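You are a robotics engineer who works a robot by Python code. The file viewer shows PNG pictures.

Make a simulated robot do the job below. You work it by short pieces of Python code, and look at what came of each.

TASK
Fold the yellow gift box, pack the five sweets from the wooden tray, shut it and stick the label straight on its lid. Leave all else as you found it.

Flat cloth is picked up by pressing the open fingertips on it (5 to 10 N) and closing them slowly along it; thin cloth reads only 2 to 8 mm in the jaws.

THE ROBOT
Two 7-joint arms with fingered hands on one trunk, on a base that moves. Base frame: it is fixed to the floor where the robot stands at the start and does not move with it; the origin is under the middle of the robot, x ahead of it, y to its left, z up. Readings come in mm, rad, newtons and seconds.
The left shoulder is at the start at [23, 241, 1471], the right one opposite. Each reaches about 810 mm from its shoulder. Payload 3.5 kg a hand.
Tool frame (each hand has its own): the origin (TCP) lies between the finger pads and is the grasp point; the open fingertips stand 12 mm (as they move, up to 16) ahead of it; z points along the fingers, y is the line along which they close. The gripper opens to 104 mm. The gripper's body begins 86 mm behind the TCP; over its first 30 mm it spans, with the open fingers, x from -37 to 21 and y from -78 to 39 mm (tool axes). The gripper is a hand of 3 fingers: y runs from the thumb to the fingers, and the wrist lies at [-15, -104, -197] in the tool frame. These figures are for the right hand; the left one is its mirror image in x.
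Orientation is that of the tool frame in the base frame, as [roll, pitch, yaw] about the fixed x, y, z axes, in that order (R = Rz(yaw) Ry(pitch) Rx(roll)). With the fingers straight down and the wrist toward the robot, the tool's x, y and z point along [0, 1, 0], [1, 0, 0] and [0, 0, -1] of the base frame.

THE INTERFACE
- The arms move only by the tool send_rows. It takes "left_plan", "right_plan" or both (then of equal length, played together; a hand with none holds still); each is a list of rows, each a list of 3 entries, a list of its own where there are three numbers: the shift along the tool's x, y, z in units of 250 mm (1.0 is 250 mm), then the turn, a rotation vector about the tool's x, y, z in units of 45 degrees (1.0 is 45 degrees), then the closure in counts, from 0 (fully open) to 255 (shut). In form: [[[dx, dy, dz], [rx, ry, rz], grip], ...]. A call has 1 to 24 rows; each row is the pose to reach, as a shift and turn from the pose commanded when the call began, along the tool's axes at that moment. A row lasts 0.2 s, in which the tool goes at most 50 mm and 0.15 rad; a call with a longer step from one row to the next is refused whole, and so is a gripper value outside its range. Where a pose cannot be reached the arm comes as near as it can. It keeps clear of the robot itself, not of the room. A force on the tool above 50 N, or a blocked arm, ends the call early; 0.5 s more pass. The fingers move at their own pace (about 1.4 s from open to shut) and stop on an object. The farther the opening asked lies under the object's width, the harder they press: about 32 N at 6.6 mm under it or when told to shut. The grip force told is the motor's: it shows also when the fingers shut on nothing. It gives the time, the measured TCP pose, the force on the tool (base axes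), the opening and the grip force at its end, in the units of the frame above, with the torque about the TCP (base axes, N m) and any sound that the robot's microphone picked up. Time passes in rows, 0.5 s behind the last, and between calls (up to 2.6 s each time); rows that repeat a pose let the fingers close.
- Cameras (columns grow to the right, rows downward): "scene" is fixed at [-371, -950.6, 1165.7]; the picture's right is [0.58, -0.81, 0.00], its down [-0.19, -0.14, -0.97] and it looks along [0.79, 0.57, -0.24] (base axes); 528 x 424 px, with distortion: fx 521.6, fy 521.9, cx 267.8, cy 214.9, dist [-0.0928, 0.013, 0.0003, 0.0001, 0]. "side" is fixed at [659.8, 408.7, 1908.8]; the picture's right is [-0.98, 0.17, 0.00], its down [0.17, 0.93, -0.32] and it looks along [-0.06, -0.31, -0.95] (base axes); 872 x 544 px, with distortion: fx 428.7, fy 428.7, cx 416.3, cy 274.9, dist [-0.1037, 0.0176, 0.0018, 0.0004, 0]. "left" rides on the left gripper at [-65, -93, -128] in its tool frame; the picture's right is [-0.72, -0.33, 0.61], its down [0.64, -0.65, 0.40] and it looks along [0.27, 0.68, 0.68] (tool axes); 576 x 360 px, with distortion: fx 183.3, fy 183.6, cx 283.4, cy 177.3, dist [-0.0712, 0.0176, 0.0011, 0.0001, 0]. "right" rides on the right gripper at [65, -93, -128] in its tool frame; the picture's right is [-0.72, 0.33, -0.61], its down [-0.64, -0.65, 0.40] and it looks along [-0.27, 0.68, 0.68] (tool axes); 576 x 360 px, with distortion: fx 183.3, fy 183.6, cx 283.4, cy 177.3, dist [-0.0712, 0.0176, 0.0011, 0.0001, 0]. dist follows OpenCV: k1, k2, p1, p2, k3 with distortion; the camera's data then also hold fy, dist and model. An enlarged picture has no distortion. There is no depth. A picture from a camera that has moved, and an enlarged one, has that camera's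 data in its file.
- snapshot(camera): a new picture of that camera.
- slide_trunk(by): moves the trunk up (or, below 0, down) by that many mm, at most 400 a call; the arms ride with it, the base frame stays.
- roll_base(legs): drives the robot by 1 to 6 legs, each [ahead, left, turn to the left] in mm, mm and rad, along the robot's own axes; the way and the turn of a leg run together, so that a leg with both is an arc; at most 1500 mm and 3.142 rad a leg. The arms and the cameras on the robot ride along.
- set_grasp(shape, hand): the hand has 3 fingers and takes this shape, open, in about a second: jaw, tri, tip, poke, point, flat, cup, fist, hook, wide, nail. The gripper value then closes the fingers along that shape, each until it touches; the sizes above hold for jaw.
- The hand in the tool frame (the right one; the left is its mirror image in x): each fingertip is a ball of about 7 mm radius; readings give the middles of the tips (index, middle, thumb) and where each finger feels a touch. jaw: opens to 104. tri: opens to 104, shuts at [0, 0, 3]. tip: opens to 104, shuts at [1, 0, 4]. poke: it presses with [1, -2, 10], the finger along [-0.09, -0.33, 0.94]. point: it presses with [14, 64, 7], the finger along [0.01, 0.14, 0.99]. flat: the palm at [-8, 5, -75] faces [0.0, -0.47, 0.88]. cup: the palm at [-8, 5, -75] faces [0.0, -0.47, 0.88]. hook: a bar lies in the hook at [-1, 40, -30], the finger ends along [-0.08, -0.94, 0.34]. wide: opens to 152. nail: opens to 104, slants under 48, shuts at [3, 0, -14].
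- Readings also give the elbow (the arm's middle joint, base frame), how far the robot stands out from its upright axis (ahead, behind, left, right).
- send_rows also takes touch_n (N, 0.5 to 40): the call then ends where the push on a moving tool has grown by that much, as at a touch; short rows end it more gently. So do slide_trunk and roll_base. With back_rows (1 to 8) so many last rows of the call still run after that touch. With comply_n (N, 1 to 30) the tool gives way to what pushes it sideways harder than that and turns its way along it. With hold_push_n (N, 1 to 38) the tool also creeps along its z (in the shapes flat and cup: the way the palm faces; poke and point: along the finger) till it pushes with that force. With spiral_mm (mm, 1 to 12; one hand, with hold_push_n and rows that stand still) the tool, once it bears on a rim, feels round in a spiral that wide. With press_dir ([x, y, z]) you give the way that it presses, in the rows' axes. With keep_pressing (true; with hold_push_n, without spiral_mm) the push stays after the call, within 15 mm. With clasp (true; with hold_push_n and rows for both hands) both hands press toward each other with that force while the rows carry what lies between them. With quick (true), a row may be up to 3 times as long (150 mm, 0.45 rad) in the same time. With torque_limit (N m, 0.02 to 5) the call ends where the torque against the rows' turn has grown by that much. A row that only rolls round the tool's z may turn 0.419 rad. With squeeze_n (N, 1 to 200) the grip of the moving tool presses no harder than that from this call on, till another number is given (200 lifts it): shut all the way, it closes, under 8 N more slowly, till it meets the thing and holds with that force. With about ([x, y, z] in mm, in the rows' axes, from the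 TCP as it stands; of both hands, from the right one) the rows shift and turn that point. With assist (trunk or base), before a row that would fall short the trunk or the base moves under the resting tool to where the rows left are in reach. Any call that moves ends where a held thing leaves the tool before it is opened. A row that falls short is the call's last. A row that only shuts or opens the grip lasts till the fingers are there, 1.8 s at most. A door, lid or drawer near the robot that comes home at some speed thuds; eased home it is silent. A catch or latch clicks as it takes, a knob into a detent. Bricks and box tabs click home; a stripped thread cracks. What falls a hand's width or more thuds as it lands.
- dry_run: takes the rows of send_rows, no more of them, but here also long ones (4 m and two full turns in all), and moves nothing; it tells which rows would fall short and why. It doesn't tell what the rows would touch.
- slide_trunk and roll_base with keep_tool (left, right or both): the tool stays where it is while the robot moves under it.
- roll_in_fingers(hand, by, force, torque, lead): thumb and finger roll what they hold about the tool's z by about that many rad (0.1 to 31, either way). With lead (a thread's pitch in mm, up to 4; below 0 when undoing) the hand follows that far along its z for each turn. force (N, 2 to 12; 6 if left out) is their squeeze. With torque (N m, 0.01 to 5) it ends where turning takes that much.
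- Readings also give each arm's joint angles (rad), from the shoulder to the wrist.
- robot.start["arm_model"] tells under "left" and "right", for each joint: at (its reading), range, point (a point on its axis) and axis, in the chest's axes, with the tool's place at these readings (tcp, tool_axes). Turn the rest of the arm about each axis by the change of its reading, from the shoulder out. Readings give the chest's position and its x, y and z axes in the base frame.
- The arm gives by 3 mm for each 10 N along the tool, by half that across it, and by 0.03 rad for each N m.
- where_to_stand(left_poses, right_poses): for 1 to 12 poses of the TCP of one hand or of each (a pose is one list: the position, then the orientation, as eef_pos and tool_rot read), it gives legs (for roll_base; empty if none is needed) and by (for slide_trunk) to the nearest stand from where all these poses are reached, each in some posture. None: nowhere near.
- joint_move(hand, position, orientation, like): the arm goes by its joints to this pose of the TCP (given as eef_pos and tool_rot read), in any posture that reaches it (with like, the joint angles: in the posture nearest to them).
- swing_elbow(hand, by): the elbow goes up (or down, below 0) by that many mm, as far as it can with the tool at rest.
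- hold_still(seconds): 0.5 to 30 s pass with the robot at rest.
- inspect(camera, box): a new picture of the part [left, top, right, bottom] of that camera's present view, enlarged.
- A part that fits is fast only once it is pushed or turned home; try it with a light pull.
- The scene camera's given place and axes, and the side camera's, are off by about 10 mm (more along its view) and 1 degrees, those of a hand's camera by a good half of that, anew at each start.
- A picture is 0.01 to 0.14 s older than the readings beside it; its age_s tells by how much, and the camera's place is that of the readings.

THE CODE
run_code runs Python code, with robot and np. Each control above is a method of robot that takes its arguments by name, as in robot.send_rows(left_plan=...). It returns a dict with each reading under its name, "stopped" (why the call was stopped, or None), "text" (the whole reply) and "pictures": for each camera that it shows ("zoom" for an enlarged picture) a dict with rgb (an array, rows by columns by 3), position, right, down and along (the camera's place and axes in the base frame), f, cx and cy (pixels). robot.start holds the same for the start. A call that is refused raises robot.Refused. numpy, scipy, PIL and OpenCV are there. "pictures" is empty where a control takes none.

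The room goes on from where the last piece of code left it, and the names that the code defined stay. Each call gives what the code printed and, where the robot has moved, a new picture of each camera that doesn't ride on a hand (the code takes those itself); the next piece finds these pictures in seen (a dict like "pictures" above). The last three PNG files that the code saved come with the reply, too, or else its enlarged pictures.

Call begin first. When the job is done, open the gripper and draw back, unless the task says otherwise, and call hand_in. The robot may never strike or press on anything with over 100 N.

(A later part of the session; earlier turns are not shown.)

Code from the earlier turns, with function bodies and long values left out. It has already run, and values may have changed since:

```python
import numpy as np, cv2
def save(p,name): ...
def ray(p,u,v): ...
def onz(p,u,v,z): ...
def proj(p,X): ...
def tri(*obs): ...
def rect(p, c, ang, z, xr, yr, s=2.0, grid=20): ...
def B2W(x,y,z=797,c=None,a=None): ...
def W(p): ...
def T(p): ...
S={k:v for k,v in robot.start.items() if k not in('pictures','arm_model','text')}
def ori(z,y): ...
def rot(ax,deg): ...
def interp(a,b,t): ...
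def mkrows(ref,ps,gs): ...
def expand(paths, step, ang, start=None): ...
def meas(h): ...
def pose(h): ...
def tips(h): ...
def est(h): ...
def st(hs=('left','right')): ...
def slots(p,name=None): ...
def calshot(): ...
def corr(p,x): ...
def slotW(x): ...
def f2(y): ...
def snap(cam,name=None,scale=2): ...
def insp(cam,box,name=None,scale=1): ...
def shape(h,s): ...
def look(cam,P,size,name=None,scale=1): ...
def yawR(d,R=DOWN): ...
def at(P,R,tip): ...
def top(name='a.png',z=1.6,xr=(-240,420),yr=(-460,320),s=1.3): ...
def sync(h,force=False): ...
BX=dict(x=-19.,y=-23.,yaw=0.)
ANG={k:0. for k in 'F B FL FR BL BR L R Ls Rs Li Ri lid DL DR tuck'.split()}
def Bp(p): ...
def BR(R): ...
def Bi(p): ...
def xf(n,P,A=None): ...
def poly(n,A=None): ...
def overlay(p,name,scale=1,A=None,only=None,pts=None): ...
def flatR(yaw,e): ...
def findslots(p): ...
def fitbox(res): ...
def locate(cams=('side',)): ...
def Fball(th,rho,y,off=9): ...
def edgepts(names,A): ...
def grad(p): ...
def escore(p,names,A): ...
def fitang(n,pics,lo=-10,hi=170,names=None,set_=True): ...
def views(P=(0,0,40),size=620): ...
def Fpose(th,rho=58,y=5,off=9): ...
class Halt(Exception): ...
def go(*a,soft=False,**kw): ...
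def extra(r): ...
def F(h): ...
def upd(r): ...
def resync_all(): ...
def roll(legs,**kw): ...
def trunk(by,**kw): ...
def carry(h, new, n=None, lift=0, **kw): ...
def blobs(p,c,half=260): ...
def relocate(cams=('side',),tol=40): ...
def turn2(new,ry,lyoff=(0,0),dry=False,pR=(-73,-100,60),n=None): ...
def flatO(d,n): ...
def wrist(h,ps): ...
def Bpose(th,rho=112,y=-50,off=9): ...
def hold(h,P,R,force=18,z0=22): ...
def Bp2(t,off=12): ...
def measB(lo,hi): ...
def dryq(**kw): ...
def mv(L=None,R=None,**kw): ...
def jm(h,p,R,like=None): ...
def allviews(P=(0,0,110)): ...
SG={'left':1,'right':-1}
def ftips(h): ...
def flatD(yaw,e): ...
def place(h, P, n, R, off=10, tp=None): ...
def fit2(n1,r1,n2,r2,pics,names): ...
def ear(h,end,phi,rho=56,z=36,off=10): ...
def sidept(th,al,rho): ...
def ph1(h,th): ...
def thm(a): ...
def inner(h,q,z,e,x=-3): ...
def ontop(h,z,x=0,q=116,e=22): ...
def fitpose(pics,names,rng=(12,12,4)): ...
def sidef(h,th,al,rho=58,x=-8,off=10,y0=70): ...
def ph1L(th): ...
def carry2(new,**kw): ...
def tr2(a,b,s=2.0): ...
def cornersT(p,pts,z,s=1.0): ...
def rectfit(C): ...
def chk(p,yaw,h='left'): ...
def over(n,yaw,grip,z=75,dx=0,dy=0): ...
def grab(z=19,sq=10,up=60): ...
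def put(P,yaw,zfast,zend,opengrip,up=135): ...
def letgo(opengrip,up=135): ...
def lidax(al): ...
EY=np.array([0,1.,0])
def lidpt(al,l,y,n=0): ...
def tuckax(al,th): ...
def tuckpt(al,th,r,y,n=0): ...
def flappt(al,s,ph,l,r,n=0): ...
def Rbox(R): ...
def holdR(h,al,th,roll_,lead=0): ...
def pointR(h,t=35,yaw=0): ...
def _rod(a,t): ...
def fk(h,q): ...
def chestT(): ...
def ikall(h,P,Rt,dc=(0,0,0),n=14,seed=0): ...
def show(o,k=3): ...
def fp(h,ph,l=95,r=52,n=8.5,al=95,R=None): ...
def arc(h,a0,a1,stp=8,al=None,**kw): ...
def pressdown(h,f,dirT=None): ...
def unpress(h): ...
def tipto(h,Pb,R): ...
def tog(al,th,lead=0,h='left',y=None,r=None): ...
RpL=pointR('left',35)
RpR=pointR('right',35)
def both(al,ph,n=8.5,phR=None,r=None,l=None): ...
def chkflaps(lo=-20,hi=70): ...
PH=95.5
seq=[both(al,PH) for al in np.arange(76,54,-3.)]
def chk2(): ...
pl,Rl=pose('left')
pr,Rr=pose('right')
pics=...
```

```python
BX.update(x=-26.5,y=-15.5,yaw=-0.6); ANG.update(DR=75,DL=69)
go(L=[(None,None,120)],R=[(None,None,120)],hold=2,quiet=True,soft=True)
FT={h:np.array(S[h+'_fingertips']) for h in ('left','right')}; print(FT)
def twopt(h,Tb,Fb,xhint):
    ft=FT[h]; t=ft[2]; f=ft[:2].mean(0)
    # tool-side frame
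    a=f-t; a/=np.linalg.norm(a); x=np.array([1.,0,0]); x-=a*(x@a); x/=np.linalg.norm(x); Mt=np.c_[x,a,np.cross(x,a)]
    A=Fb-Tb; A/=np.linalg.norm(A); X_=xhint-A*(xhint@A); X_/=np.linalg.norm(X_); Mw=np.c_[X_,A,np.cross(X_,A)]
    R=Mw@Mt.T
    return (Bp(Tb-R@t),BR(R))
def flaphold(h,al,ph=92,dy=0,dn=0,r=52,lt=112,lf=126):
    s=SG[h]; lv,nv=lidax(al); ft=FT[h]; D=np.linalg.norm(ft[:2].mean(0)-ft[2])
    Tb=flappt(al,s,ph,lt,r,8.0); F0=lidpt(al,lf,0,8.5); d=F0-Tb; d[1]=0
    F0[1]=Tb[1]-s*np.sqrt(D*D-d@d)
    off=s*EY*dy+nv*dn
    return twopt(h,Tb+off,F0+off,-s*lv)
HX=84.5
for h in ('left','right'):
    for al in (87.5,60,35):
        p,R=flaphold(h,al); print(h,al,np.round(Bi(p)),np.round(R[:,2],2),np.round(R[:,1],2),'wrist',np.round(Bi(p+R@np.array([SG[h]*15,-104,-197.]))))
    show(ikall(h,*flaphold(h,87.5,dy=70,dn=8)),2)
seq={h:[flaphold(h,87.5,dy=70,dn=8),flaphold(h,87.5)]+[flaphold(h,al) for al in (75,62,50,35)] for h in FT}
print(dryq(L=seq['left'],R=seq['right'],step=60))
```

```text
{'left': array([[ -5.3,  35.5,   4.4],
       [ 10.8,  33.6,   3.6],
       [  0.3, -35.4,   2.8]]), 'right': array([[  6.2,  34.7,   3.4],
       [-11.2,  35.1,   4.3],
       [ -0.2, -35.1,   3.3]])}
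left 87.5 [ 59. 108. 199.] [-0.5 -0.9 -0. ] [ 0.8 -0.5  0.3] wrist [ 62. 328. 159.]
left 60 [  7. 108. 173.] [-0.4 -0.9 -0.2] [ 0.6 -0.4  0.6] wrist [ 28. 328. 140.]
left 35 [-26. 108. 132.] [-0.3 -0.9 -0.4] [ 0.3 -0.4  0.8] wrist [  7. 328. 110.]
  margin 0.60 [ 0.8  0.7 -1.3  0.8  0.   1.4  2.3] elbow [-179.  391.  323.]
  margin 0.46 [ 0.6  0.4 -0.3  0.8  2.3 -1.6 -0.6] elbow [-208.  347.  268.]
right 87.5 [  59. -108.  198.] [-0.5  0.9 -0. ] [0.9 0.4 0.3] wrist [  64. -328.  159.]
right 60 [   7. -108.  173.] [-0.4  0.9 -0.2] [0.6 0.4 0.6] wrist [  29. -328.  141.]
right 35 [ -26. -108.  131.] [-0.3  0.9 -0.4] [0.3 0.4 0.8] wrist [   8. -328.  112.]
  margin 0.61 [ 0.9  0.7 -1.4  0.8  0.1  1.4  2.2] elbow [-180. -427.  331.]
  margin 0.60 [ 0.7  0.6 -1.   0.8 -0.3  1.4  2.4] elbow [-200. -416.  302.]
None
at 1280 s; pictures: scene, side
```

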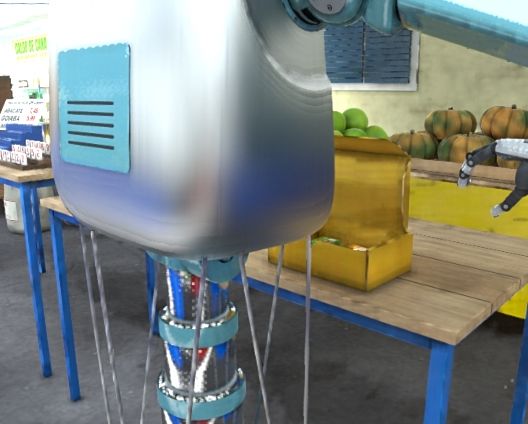

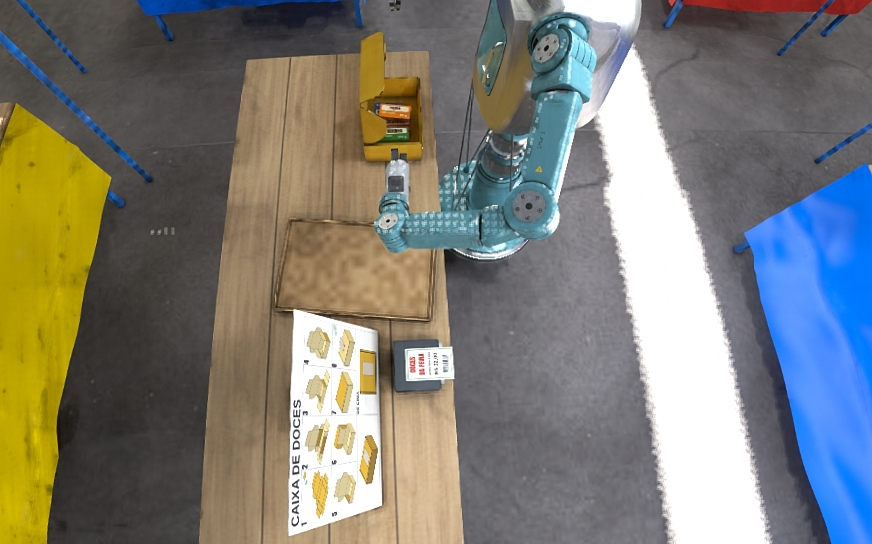

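```python
def two(al,**kw): return flaphold('left',al,**kw), flaphold('right',al,**kw)
def run2(seq,**kw):
    kw.setdefault('hold',2)
    go(L=[s[0] for s in seq],R=[s[1] for s in seq],quiet=True,soft=True,**kw)
    print(np.round(F('left'),1),np.round(F('right'),1),S['stopped'])
a,b=two(87.5,dy=110,dn=0)
mv(L=[a],R=[b],step=35)
a,b=two(87.5,dy=65,dn=9); a2,b2=two(87.5,dy=28,dn=8)
mv(L=[a,a2],R=[b,b2],step=15,hold=1)
print(S['left_joint angles'],S['right_joint angles'])
run2([two(87.5,dy=15,dn=6),two(87.5,dy=6,dn=3),two(87.5,dy=1,dn=1)],step=4)
def chk3(lo=-5,hi=75):
    pics=[look('scene',Bp([10,-30,140.]),400),look('side',Bp([10,0,140.]),480)]
    fitang('lid',pics,lo,hi,['lid','tuck'])
    fitang('DR',pics[:1],75,110,['DR']); fitang('DL',pics[1:],75,110,['DL'])
    overlay(pics[0],'o1.png',1.6); overlay(pics[1],'o2.png',1.2)
    return pics
pics=chk3(-5,20)
```

```text
[0.548, 0.44, -0.471, 0.913, 2.388, -1.41, -0.565] [0.536, 0.476, -0.522, 0.953, 2.454, -1.372, -0.583]
[-0.3  1.3  0. ] [ 0.2 -0.8  0.3] None
lid = 6.0 score 5.22 next (np.float64(17.0), np.float64(1.67)) per pic [6. 6.]
DR = 93.0 score 3.93 next (np.float64(99.0), np.float64(1.76)) per pic [93.]
DL = 88.0 score 1.9 next (np.float64(98.0), np.float64(1.19)) per pic [88.]
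at 1288 s; pictures: scene, side, o1.png, o2.png
```

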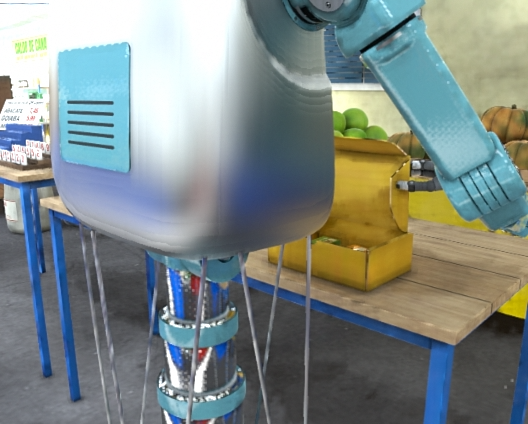

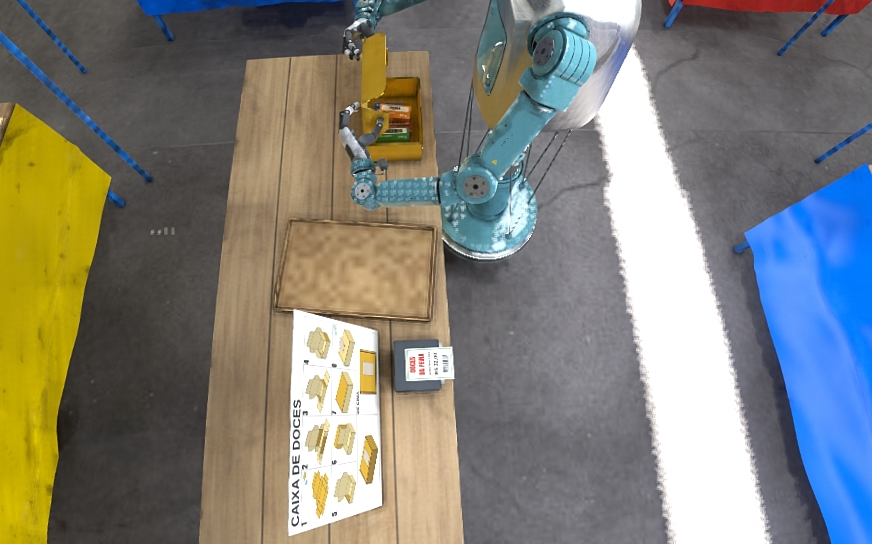

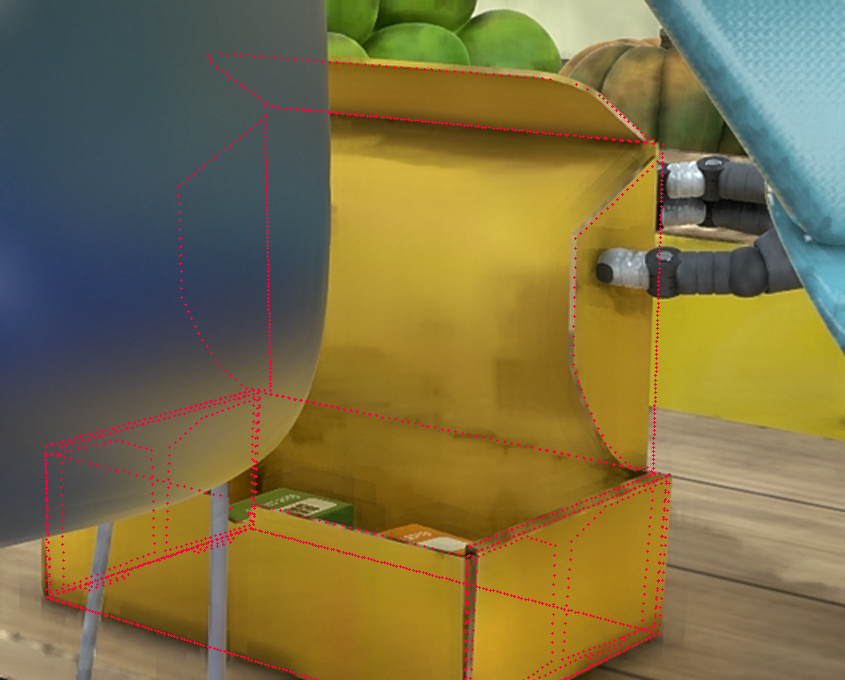

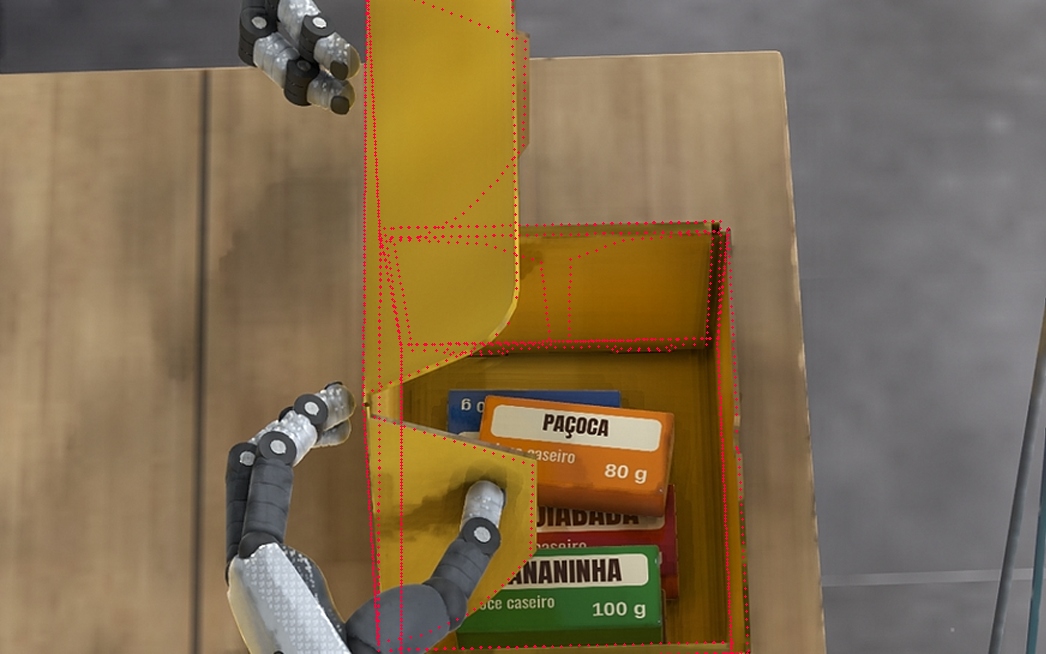

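```python
def two2(al,dn=0): return flaphold('left',al,dy=-1,dn=dn), flaphold('right',al,dy=1,dn=dn)
seq=[]
for al in np.arange(85,61,-3.):
    HX=float(np.interp(al,[73,85],[81,84])); seq.append(two2(al))
run2(seq)
ANG['B']=91
pics=chk3(10,50)
```

```text
[1.  1.4 0.8] [ 0.6 -0.7  0.5] None
lid = 25.0 score 4.72 next (np.float64(33.0), np.float64(1.23)) per pic [25. 25.]
DR = 94.0 score 3.56 next (np.float64(107.0), np.float64(1.23)) per pic [94.]
DL = 91.0 score 2.12 next (np.float64(99.0), np.float64(1.07)) per pic [91.]
at 1291 s; pictures: scene, side, o1.png, o2.png
```

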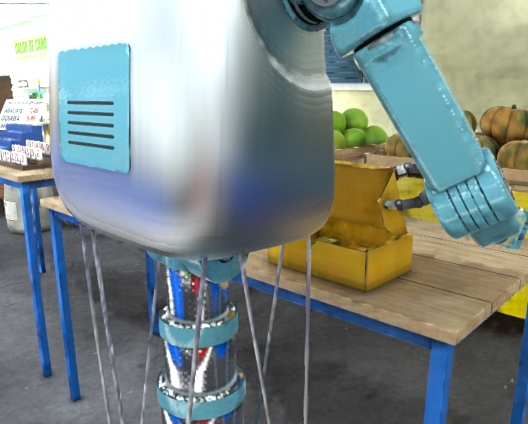

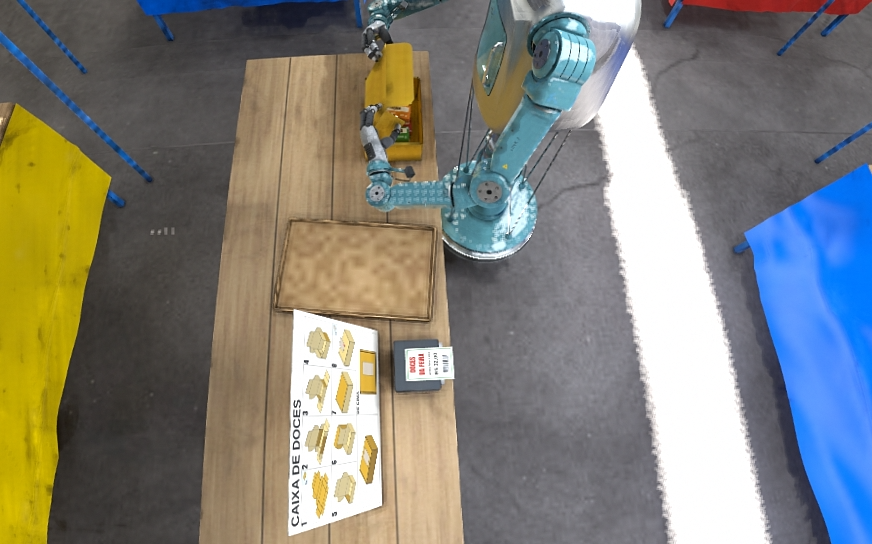

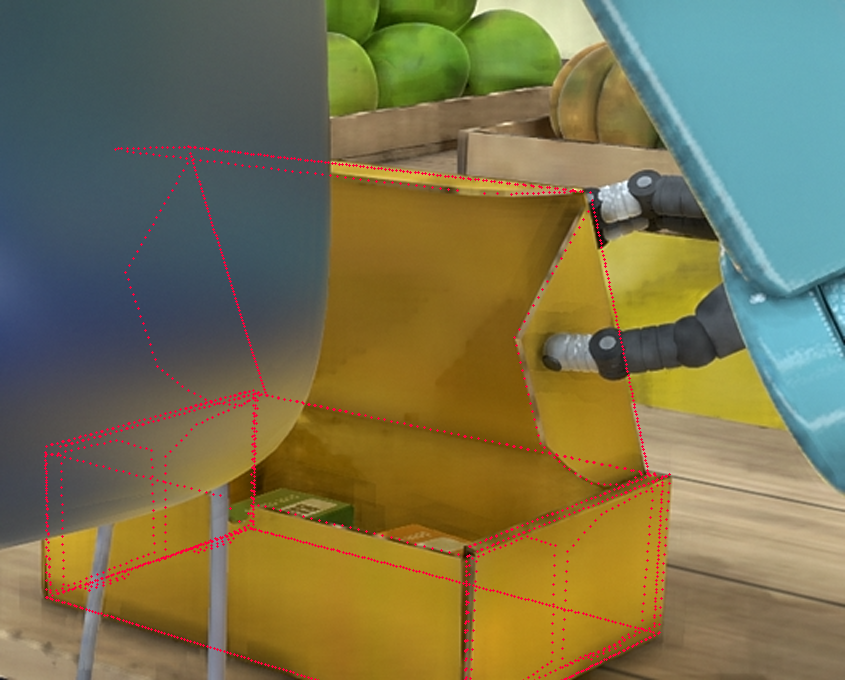

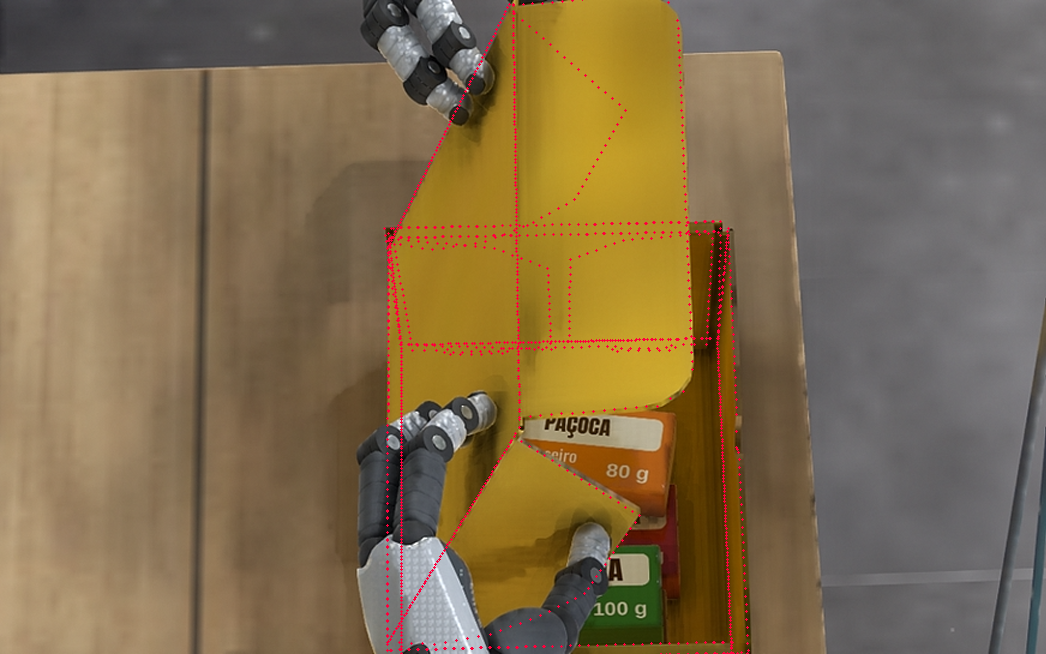

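```python
HX=81.0
run2([two2(al) for al in np.arange(61,48,-3.)])
run2([two2(al) for al in np.arange(46,36,-3.)])
pics=chk3(40,70)
```

```text
[ 0.3  1.6 -0.1] [ 1.2 -0.8  1.1] None
[0.9 1.  0.2] [ 0.2 -1.2  1.2] None
lid = 53.0 score 3.94 next (np.float64(68.0), np.float64(0.71)) per pic [52. 53.]
DR = 97.0 score 1.87 next (np.float64(109.0), np.float64(1.4)) per pic [97.]
DL = 102.0 score 2.19 next (np.float64(92.0), np.float64(1.88)) per pic [102.]
at 1295 s; pictures: scene, side, o1.png, o2.png
```

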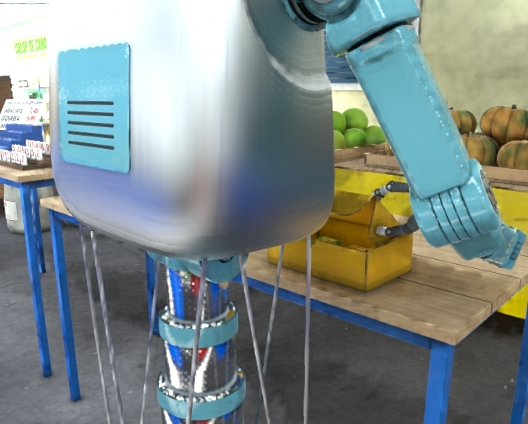

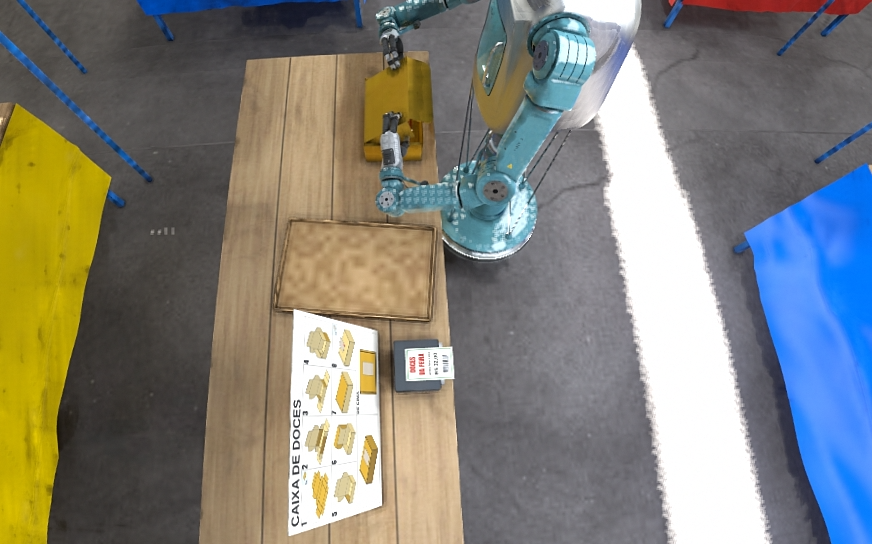

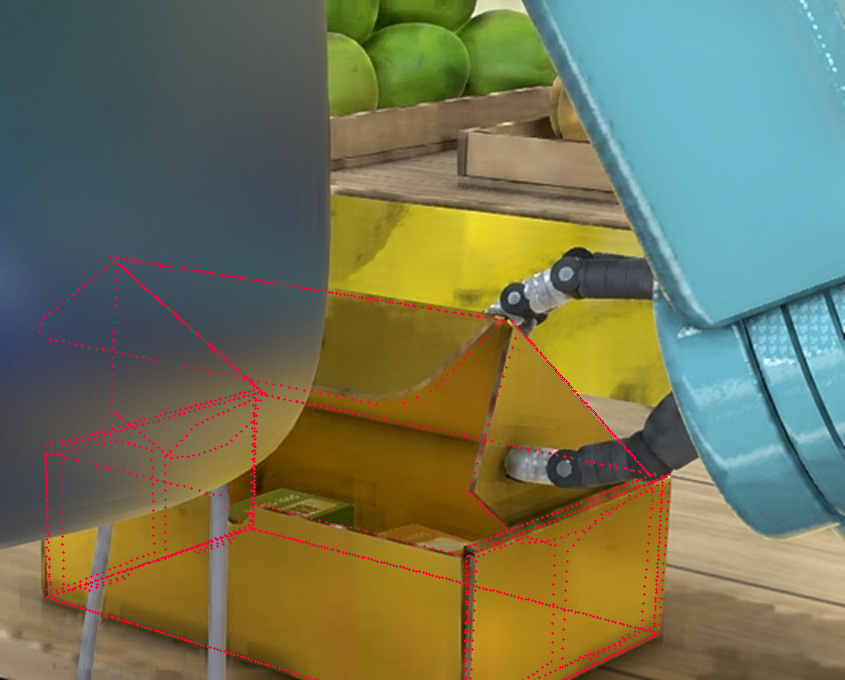

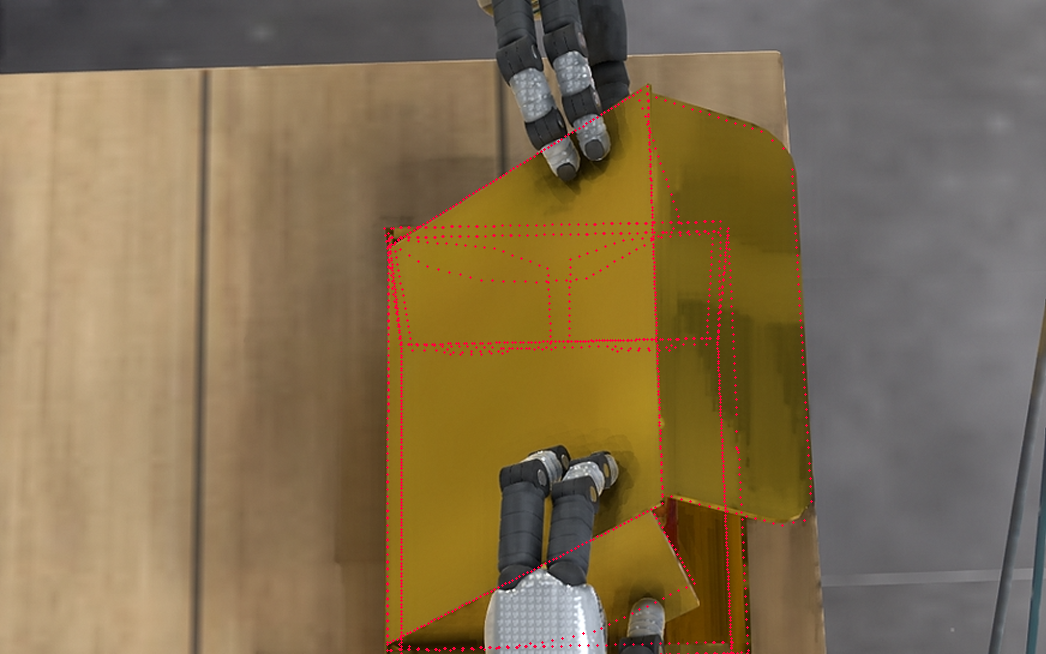

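```python
run2([two(37,dy=8)],step=4)
run2([two(al,dy=8) for al in (41,45,49,53,57,61,65)])
run2([two(65,dy=40,dn=8),two(65,dy=110,dn=15)],step=25,hold=1)
mv(L=[(Bp([-10,290,220.]),RpL)],R=[(Bp([-10,-290,220.]),RpR)],step=30)
ANG.update(DL=88,DR=88)
pics=[look('scene',Bp([10,-20,130.]),420),look('side',Bp([10,0,130.]),480),look('left',Bp([10,0,120.]),450),look('right',Bp([10,0,120.]),450)]
fitpose(pics,['L','R','F','base'],(6,6,2))
fitang('lid',pics,15,60,['lid','tuck'])
a0=ANG['lid']; fit2('B',(85,93),'lid',(a0-5,a0+8),pics,['lid','B'])
fitang('tuck',pics,45,75,['tuck'])
fitang('F',pics,82,93,['F'])
overlay(pics[0],'o1.png',1.6); overlay(pics[2],'o2.png',1.4); overlay(pics[3],'o3.png',1.4)
```

```text
L p [-52.6 100.3 136.6] z [-0.28 -0.89 -0.35] y [ 0.33 -0.43  0.84] F [ 0.2  0.3 -0.2] gap 54.1 gf 0.0 elbz 230.0 {'touch': [[-7.2, 29.4, 6.9], None, None]}
R p [ -55.7 -130.4  135.1] z [-0.26  0.89 -0.37] y [0.34 0.44 0.83] F [0.7 0.7 0.5] gap 54.6 gf 0.0 elbz 233.0 {'touch': [[6.9, 29.7, 7.1], None, None]}
STOPPED stopped in row 5 (right hand): the held thing left the tool; the commanded pose is now the measured one
[ 0.2  0.3 -0.2] [0.7 0.7 0.5] stopped in row 5 (right hand): the held thing left the tool; the commanded pose is now the measured one
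[ 0.  -0.1  0.1] [ 0.3  0.1 -0.4] None
[-1.1 -0.   0.7] [ 0.4 -0.7  0.5] None
box {'x': -26.9, 'y': -15.6, 'yaw': -1.3} 6.58
lid = 42.0 score 10.44 next (np.float64(36.0), np.float64(3.08)) per pic [42. 42. 41. 42.]
B lid [(8.76, 91.0, 41.5), (8.41, 92.0, 40.0), (8.2, 90.0, 43.0)]
tuck = 56.0 score 10.62 next (np.float64(50.0), np.float64(8.13)) per pic [62. 49. 57. 56.]
F = 87.0 score 10.22 next  per pic [84. 85. 91. 90.]
at 1302 s; pictures: scene, side, o1.png, o2.png, o3.png
```

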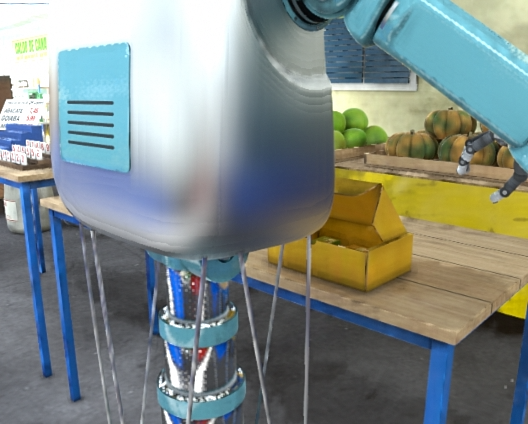

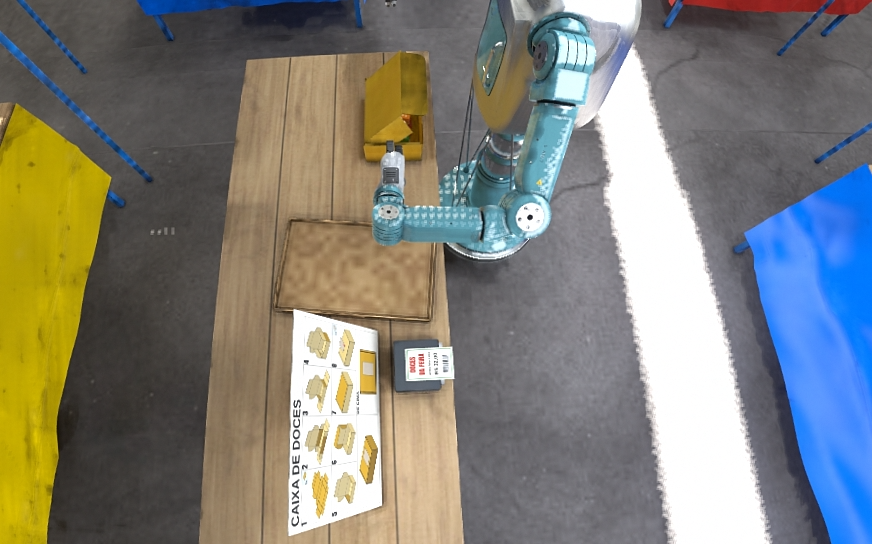

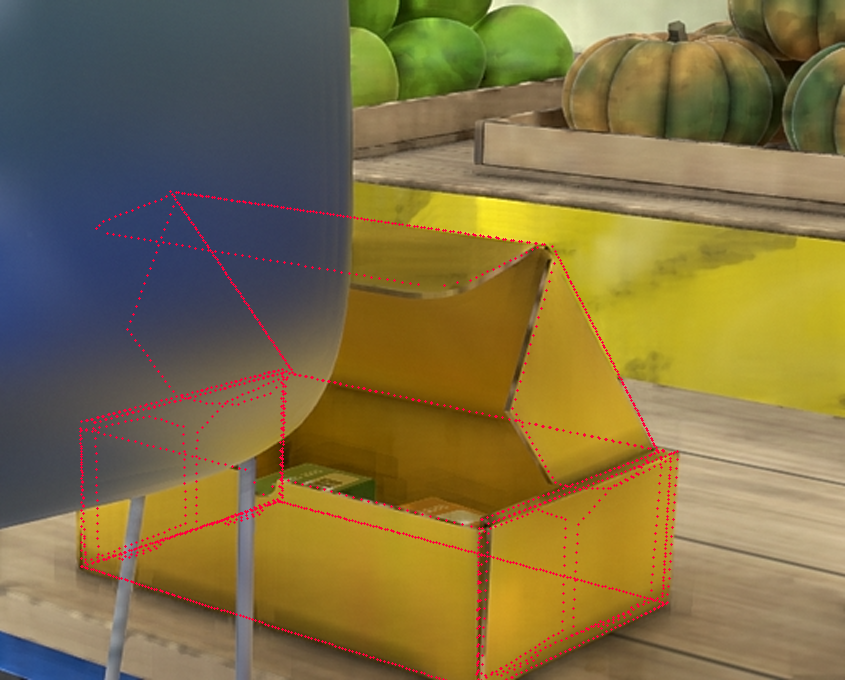

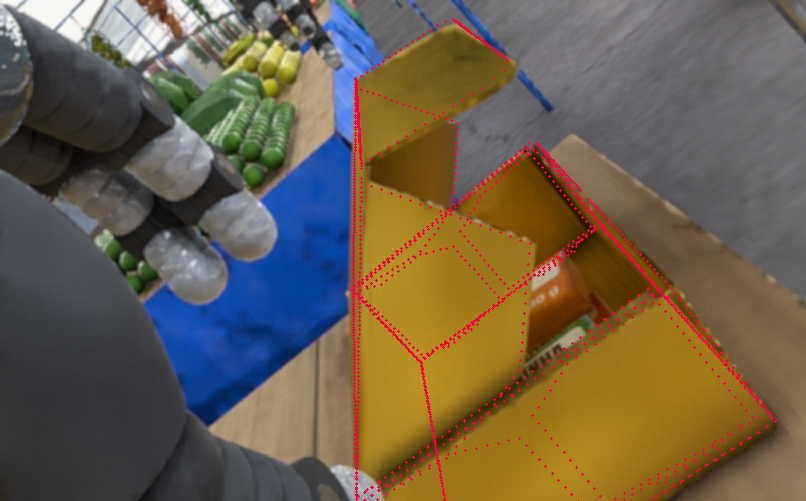

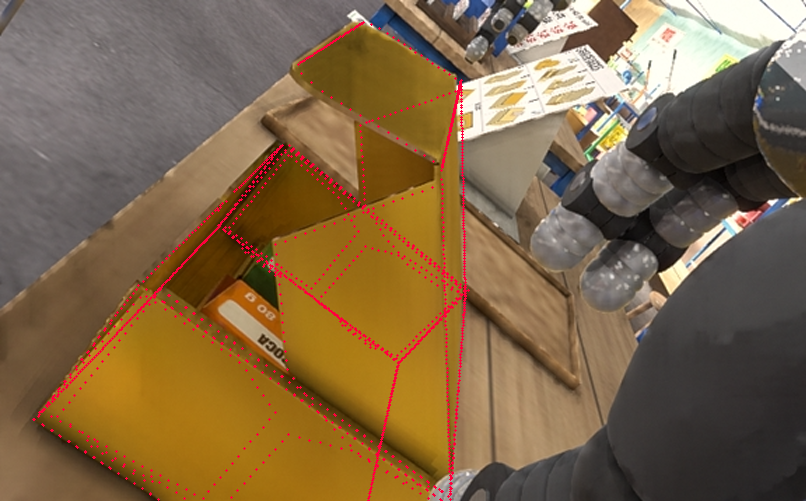

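```python
BX.update(x=-26.8,y=-15.5,yaw=-0.9); ANG.update(tuck=58,F=87.5)
roll([[-50,0,0]])
trunk(-15)
go(R=[(None,None,80)],hold=2,quiet=True,soft=True)
FT['right']=np.array(S['right_fingertips']); print(FT['right'],T(S['chest position']))
def backpose(dx=0,dy=0,dz=0):
    ft=FT['left']; D=np.linalg.norm(ft[:2].mean(0)-ft[2])
    Tb=np.array([36.,137,38]); Fb=np.array([94.5,0,36]); d=Fb-Tb; d[1]=0; Fb[1]=Tb[1]-np.sqrt(D*D-d@d)
    A=(Fb-Tb)/D; zh=np.cross([0,0,-1.],A); zh/=np.linalg.norm(zh); e=np.radians(38)
    z=zh*np.cos(e)+np.array([0,0,-1.])*np.sin(e); o=np.array([dx,dy,dz],float)
    return twopt('left',Tb+o,Fb+o,np.cross(A,z))
YT=45; RTH=45
def tuckhold(al,th,tilt=None,dn=0,dt=0,ro=20):
    ft=FT['right']; D=np.linalg.norm(ft[:2].mean(0)-ft[2])
    Tb=tuckpt(al,th,RTH,YT,8.0+dt)
    if tilt is None:
        lv,nv=lidax(al); q=Tb-lidpt(al,0,YT,11.0+dn); a,b=q@lv,q@nv
        l=a-np.sqrt(D*D-b*b); Fb=lidpt(al,l,YT,11.0+dn)
    else:
        Fb=Tb+D*np.array([np.cos(np.radians(tilt)),0,np.sin(np.radians(tilt))])
    A=(Fb-Tb)/D; zd=np.cross(EY,A); z=zd*np.cos(np.radians(ro))+EY*np.sin(np.radians(ro))
    return twopt('right',Tb,Fb,np.cross(A,z))
p,R=backpose(); print('back',np.round(Bi(p)),np.round(R[:,2],2),np.round(R[:,1],2),'wrist',np.round(Bi(p+R@np.array([15,-104,-197.]))))
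show(ikall('left',p,R),2)
HX=81.0
PATH=[(47.5,58,7),(42,64,7),(39,72,7),(38,82,7),(37,92,7),(35,99,None),(30,101,None),(25,101,None),(21,100,None)]
for al,th,ti in PATH:
    p,R=tuckhold(al,th,ti); print(al,th,np.round(Bi(p)),np.round(R[:,2],2),np.round(R[:,1],2),'wrist',np.round(Bi(p+R@np.array([-15,-104,-197.]))),'tip',np.round(tuckpt(al,th,72,0,1),1))
print(dryq(L=[backpose(15,60,80),backpose(10,8,0),backpose()],step=60))
print(dryq(R=[tuckhold(47.5,58,7,dt=50)]+[tuckhold(*a) for a in PATH],step=60))
```

```text
chest [-435.   -14.5  501.8] [143.3, -397.6, -0.127] None
chest [-432.6  -14.7  487.2] None
[[  6.5  42.4   4. ]
 [-10.9  43.3   4. ]
 [ -0.2 -43.8   2.7]] [-432.5  -14.7  487.2]
back [ 67. 119.  40.] [-0.4 -0.7 -0.6] [ 0.8 -0.6  0. ] wrist [ 71. 314. 149.]
  margin 0.49 [ 1.   0.4 -1.7  0.5 -0.3  1.   2.2] elbow [-175.  309.  318.]
  margin 0.49 [ 0.8  0.2 -0.3  0.5  1.5 -1.3 -0.7] elbow [-200.  277.  276.]
47.5 58 [-28.  45. 204.] [ 0.1  0.3 -0.9] [1.  0.  0.1] wrist [-156.  -38.  367.] tip [-96.7   0.  183.4]
42 64 [-38.  45. 184.] [ 0.1  0.3 -0.9] [1.  0.  0.1] wrist [-166.  -38.  348.] tip [-103.5    0.   158.7]
39 72 [-41.  45. 170.] [ 0.1  0.3 -0.9] [1.  0.  0.1] wrist [-168.  -38.  333.] tip [-102.7    0.   140.1]
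38 82 [-38.  45. 160.] [ 0.1  0.3 -0.9] [1.  0.  0.1] wrist [-166.  -38.  323.] tip [-96.   0. 127.]
37 92 [-35.  45. 151.] [ 0.1  0.3 -0.9] [1.  0.  0.1] wrist [-162.  -38.  314.] tip [-87.3   0.  115.7]
35 99 [-32.  45. 141.] [ 0.1  0.3 -0.9] [1.  0.  0.1] wrist [-156.  -38.  307.] tip [-80.9   0.  105.4]
30 101 [-36.  45. 130.] [ 0.2  0.3 -0.9] [1.  0.  0.2] wrist [-174.  -38.  284.] tip [-80.2   0.   90.2]
25 101 [-40.  45. 119.] [ 0.3  0.3 -0.9] [1.  0.  0.3] wrist [-191.  -38.  261.] tip [-80.6   0.   76.2]
21 100 [-43.  45. 111.] [ 0.3  0.3 -0.9] [0.9 0.  0.4] wrist [-204.  -38.  242.] tip [-81.2   0.   65.1]
None
None
at 1305 s; pictures: scene, side
```

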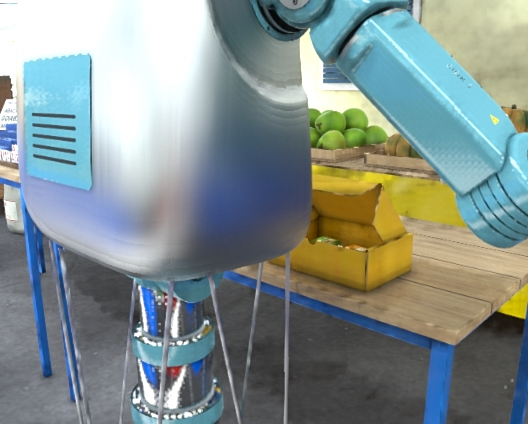

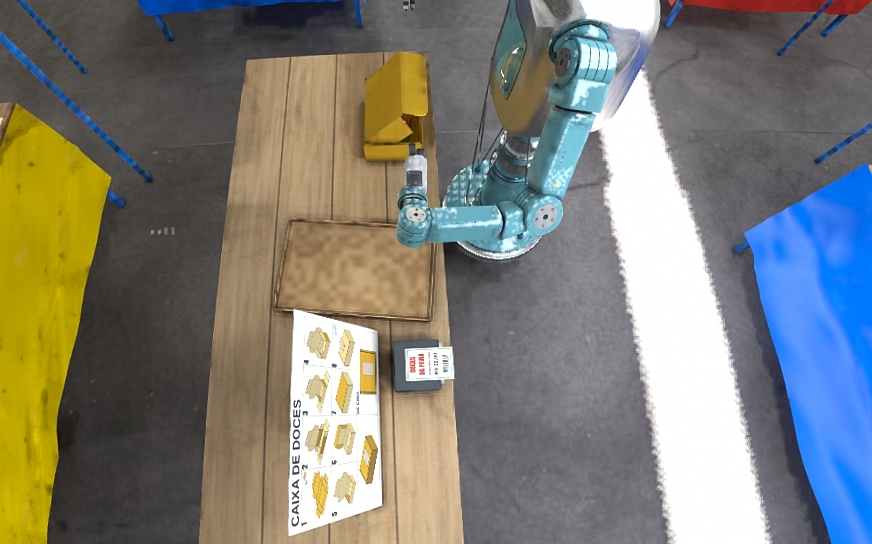

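```python
trunk(-20)
a=backpose(-5,70,110)
mv(L=[a],step=35)
mv(L=[backpose(9,35,30),backpose(8,2,0)],step=20)
go(L=[backpose(0,0,0)],step=2,touch_n=1.5,quiet=True,soft=True)
print(np.round(Bi(tips('left')[0]),1),np.round(Bi(tips('left')[1]),1),np.round(Bi(tips('left')[2]),1),F('left'),S['left_joint angles'])
p,R=tuckhold(47.5,58,7,dt=55)
mv(R=[(np.array([-60,-180,270.]),BR(rot([0,0,1],30)@holdR('right',90,0,25))),(p,R)],step=35)
mv(R=[tuckhold(47.5,58,7,dt=6)],step=15,hold=1)
print(S['right_joint angles'])
pics=[look('scene',Bp([-20,-20,130.]),380),look('side',Bp([10,40,100.]),420),look('left',Bp([-20,60,100.]),330)]
overlay(pics[0],'o1.png',1.6); overlay(pics[1],'o2.png',1.2); overlay(pics[2],'o3.png',1.4)
```

```text
chest [-428.6  -14.5  468.1] None
[91.5 94.4 43.4] [ 97.1 103.9  30.1] [ 35.6 137.8  37.7] [ 0.6  0.1 -0.1] [0.702, 0.265, -0.337, 0.763, 1.522, -1.283, -0.574]
[0.74, 0.204, -1.107, 2.194, 0.072, -1.689, 1.333]
at 1319 s; pictures: scene, side, o1.png, o2.png, o3.png
```

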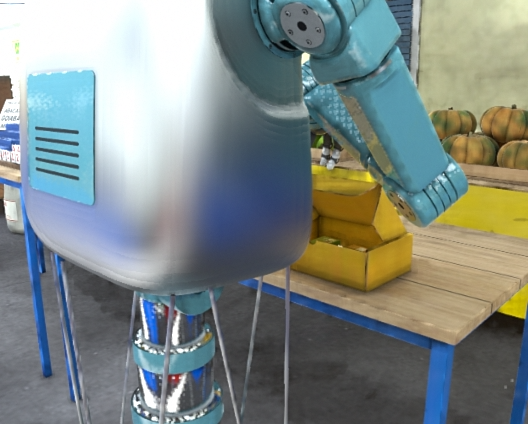

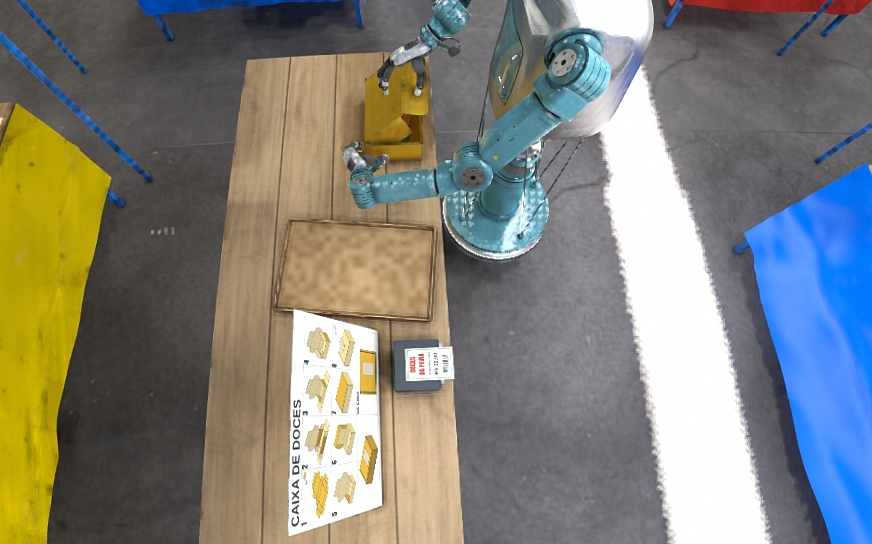

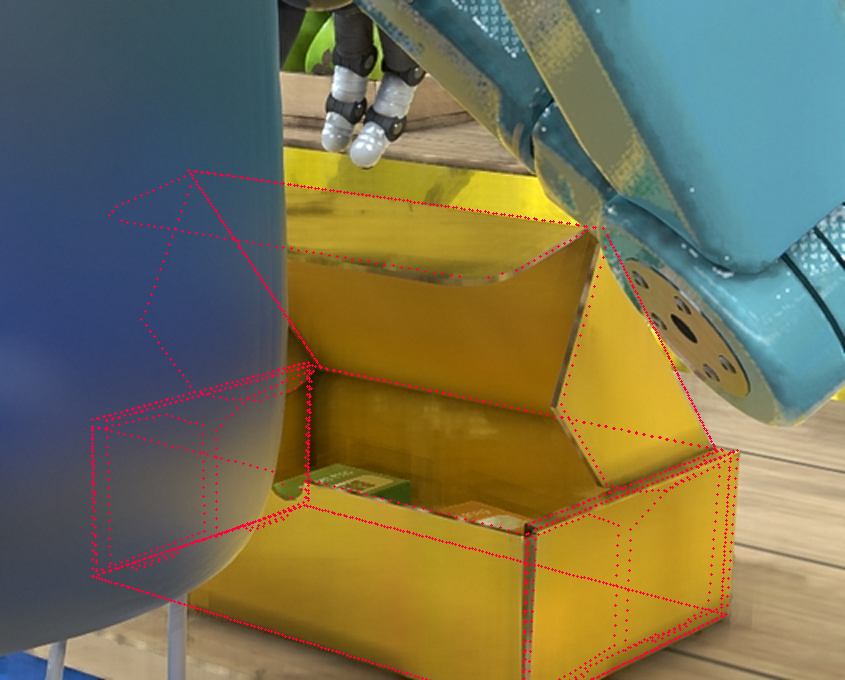

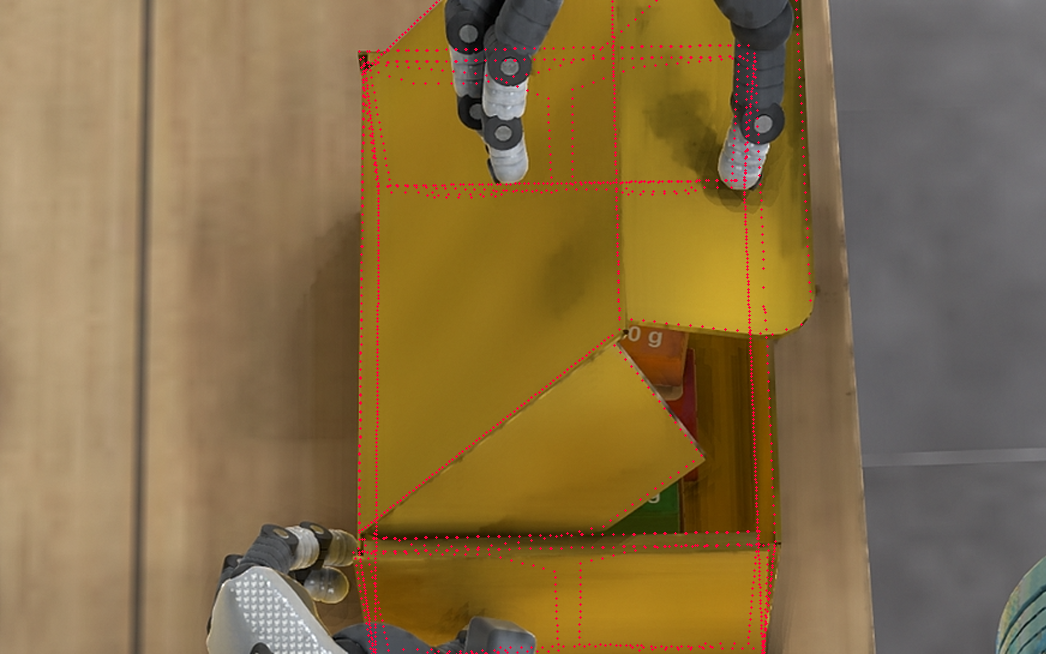

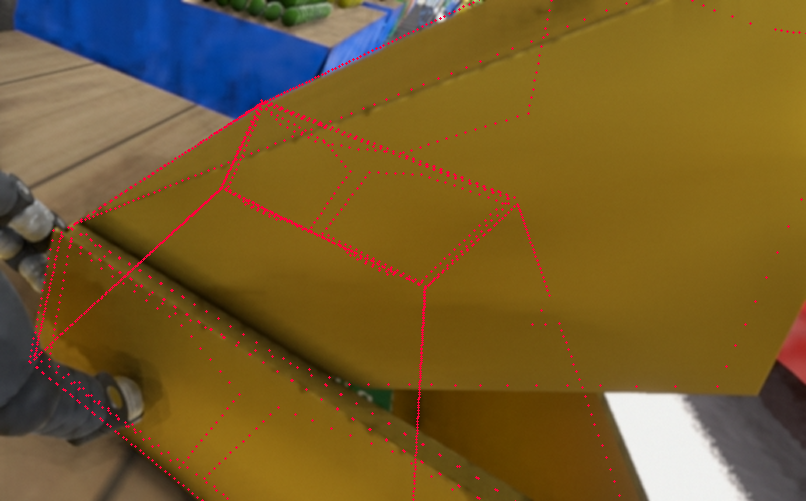

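```python
r=robot.swing_elbow(hand='right',by=100); upd(r)
print(T(S['right_elbow']),S['right_joint angles'])
go(L=[backpose(-1.0,0,0)],quiet=True,soft=True)
def runT(pts,**kw):
    kw.setdefault('hold',2); kw.setdefault('step',4)
    go(R=[tuckhold(*a) for a in pts],quiet=True,soft=True,**kw)
    print(pts[-1],'R',np.round(F('right'),1),'L',np.round(F('left'),1),S['stopped'],np.round(Bi(tips('right')[2]),1))
runT(PATH[:3]); runT(PATH[3:5])
def chk4(lo,hi,tl=60,th=112):
    pics=[look('scene',Bp([-30,-50,110.]),300),look('side',Bp([-20,40,100.]),360),look('right',Bp([-70,40,100.]),260)]
    fit2('lid',(lo,hi),'tuck',(tl,th),pics[:2],['lid','tuck'])
    overlay(pics[0],'o1.png',1.6); overlay(pics[1],'o2.png',1.2); overlay(pics[2],'o3.png',1.4)
    return pics
pics=chk4(46,62)
```

```text
[-148.5 -324.4  332.3] [1.176, 0.325, -1.492, 2.196, 0.309, -1.599, 1.799]
(39, 72, 7) R [-0.9  0.1  1.7] L [-0.   0.1  0. ] None [-84.9  46.3 161.2]
(37, 92, 7) R [-3.   0.3  2.7] L [ 0.5 -0.2  0.4] None [-78.7  46.  142.3]
lid tuck [(3.51, 54.0, 87.0), (3.26, 54.0, 88.5), (3.26, 54.0, 85.5)]
at 1326 s; pictures: scene, side, o1.png, o2.png, o3.png
```

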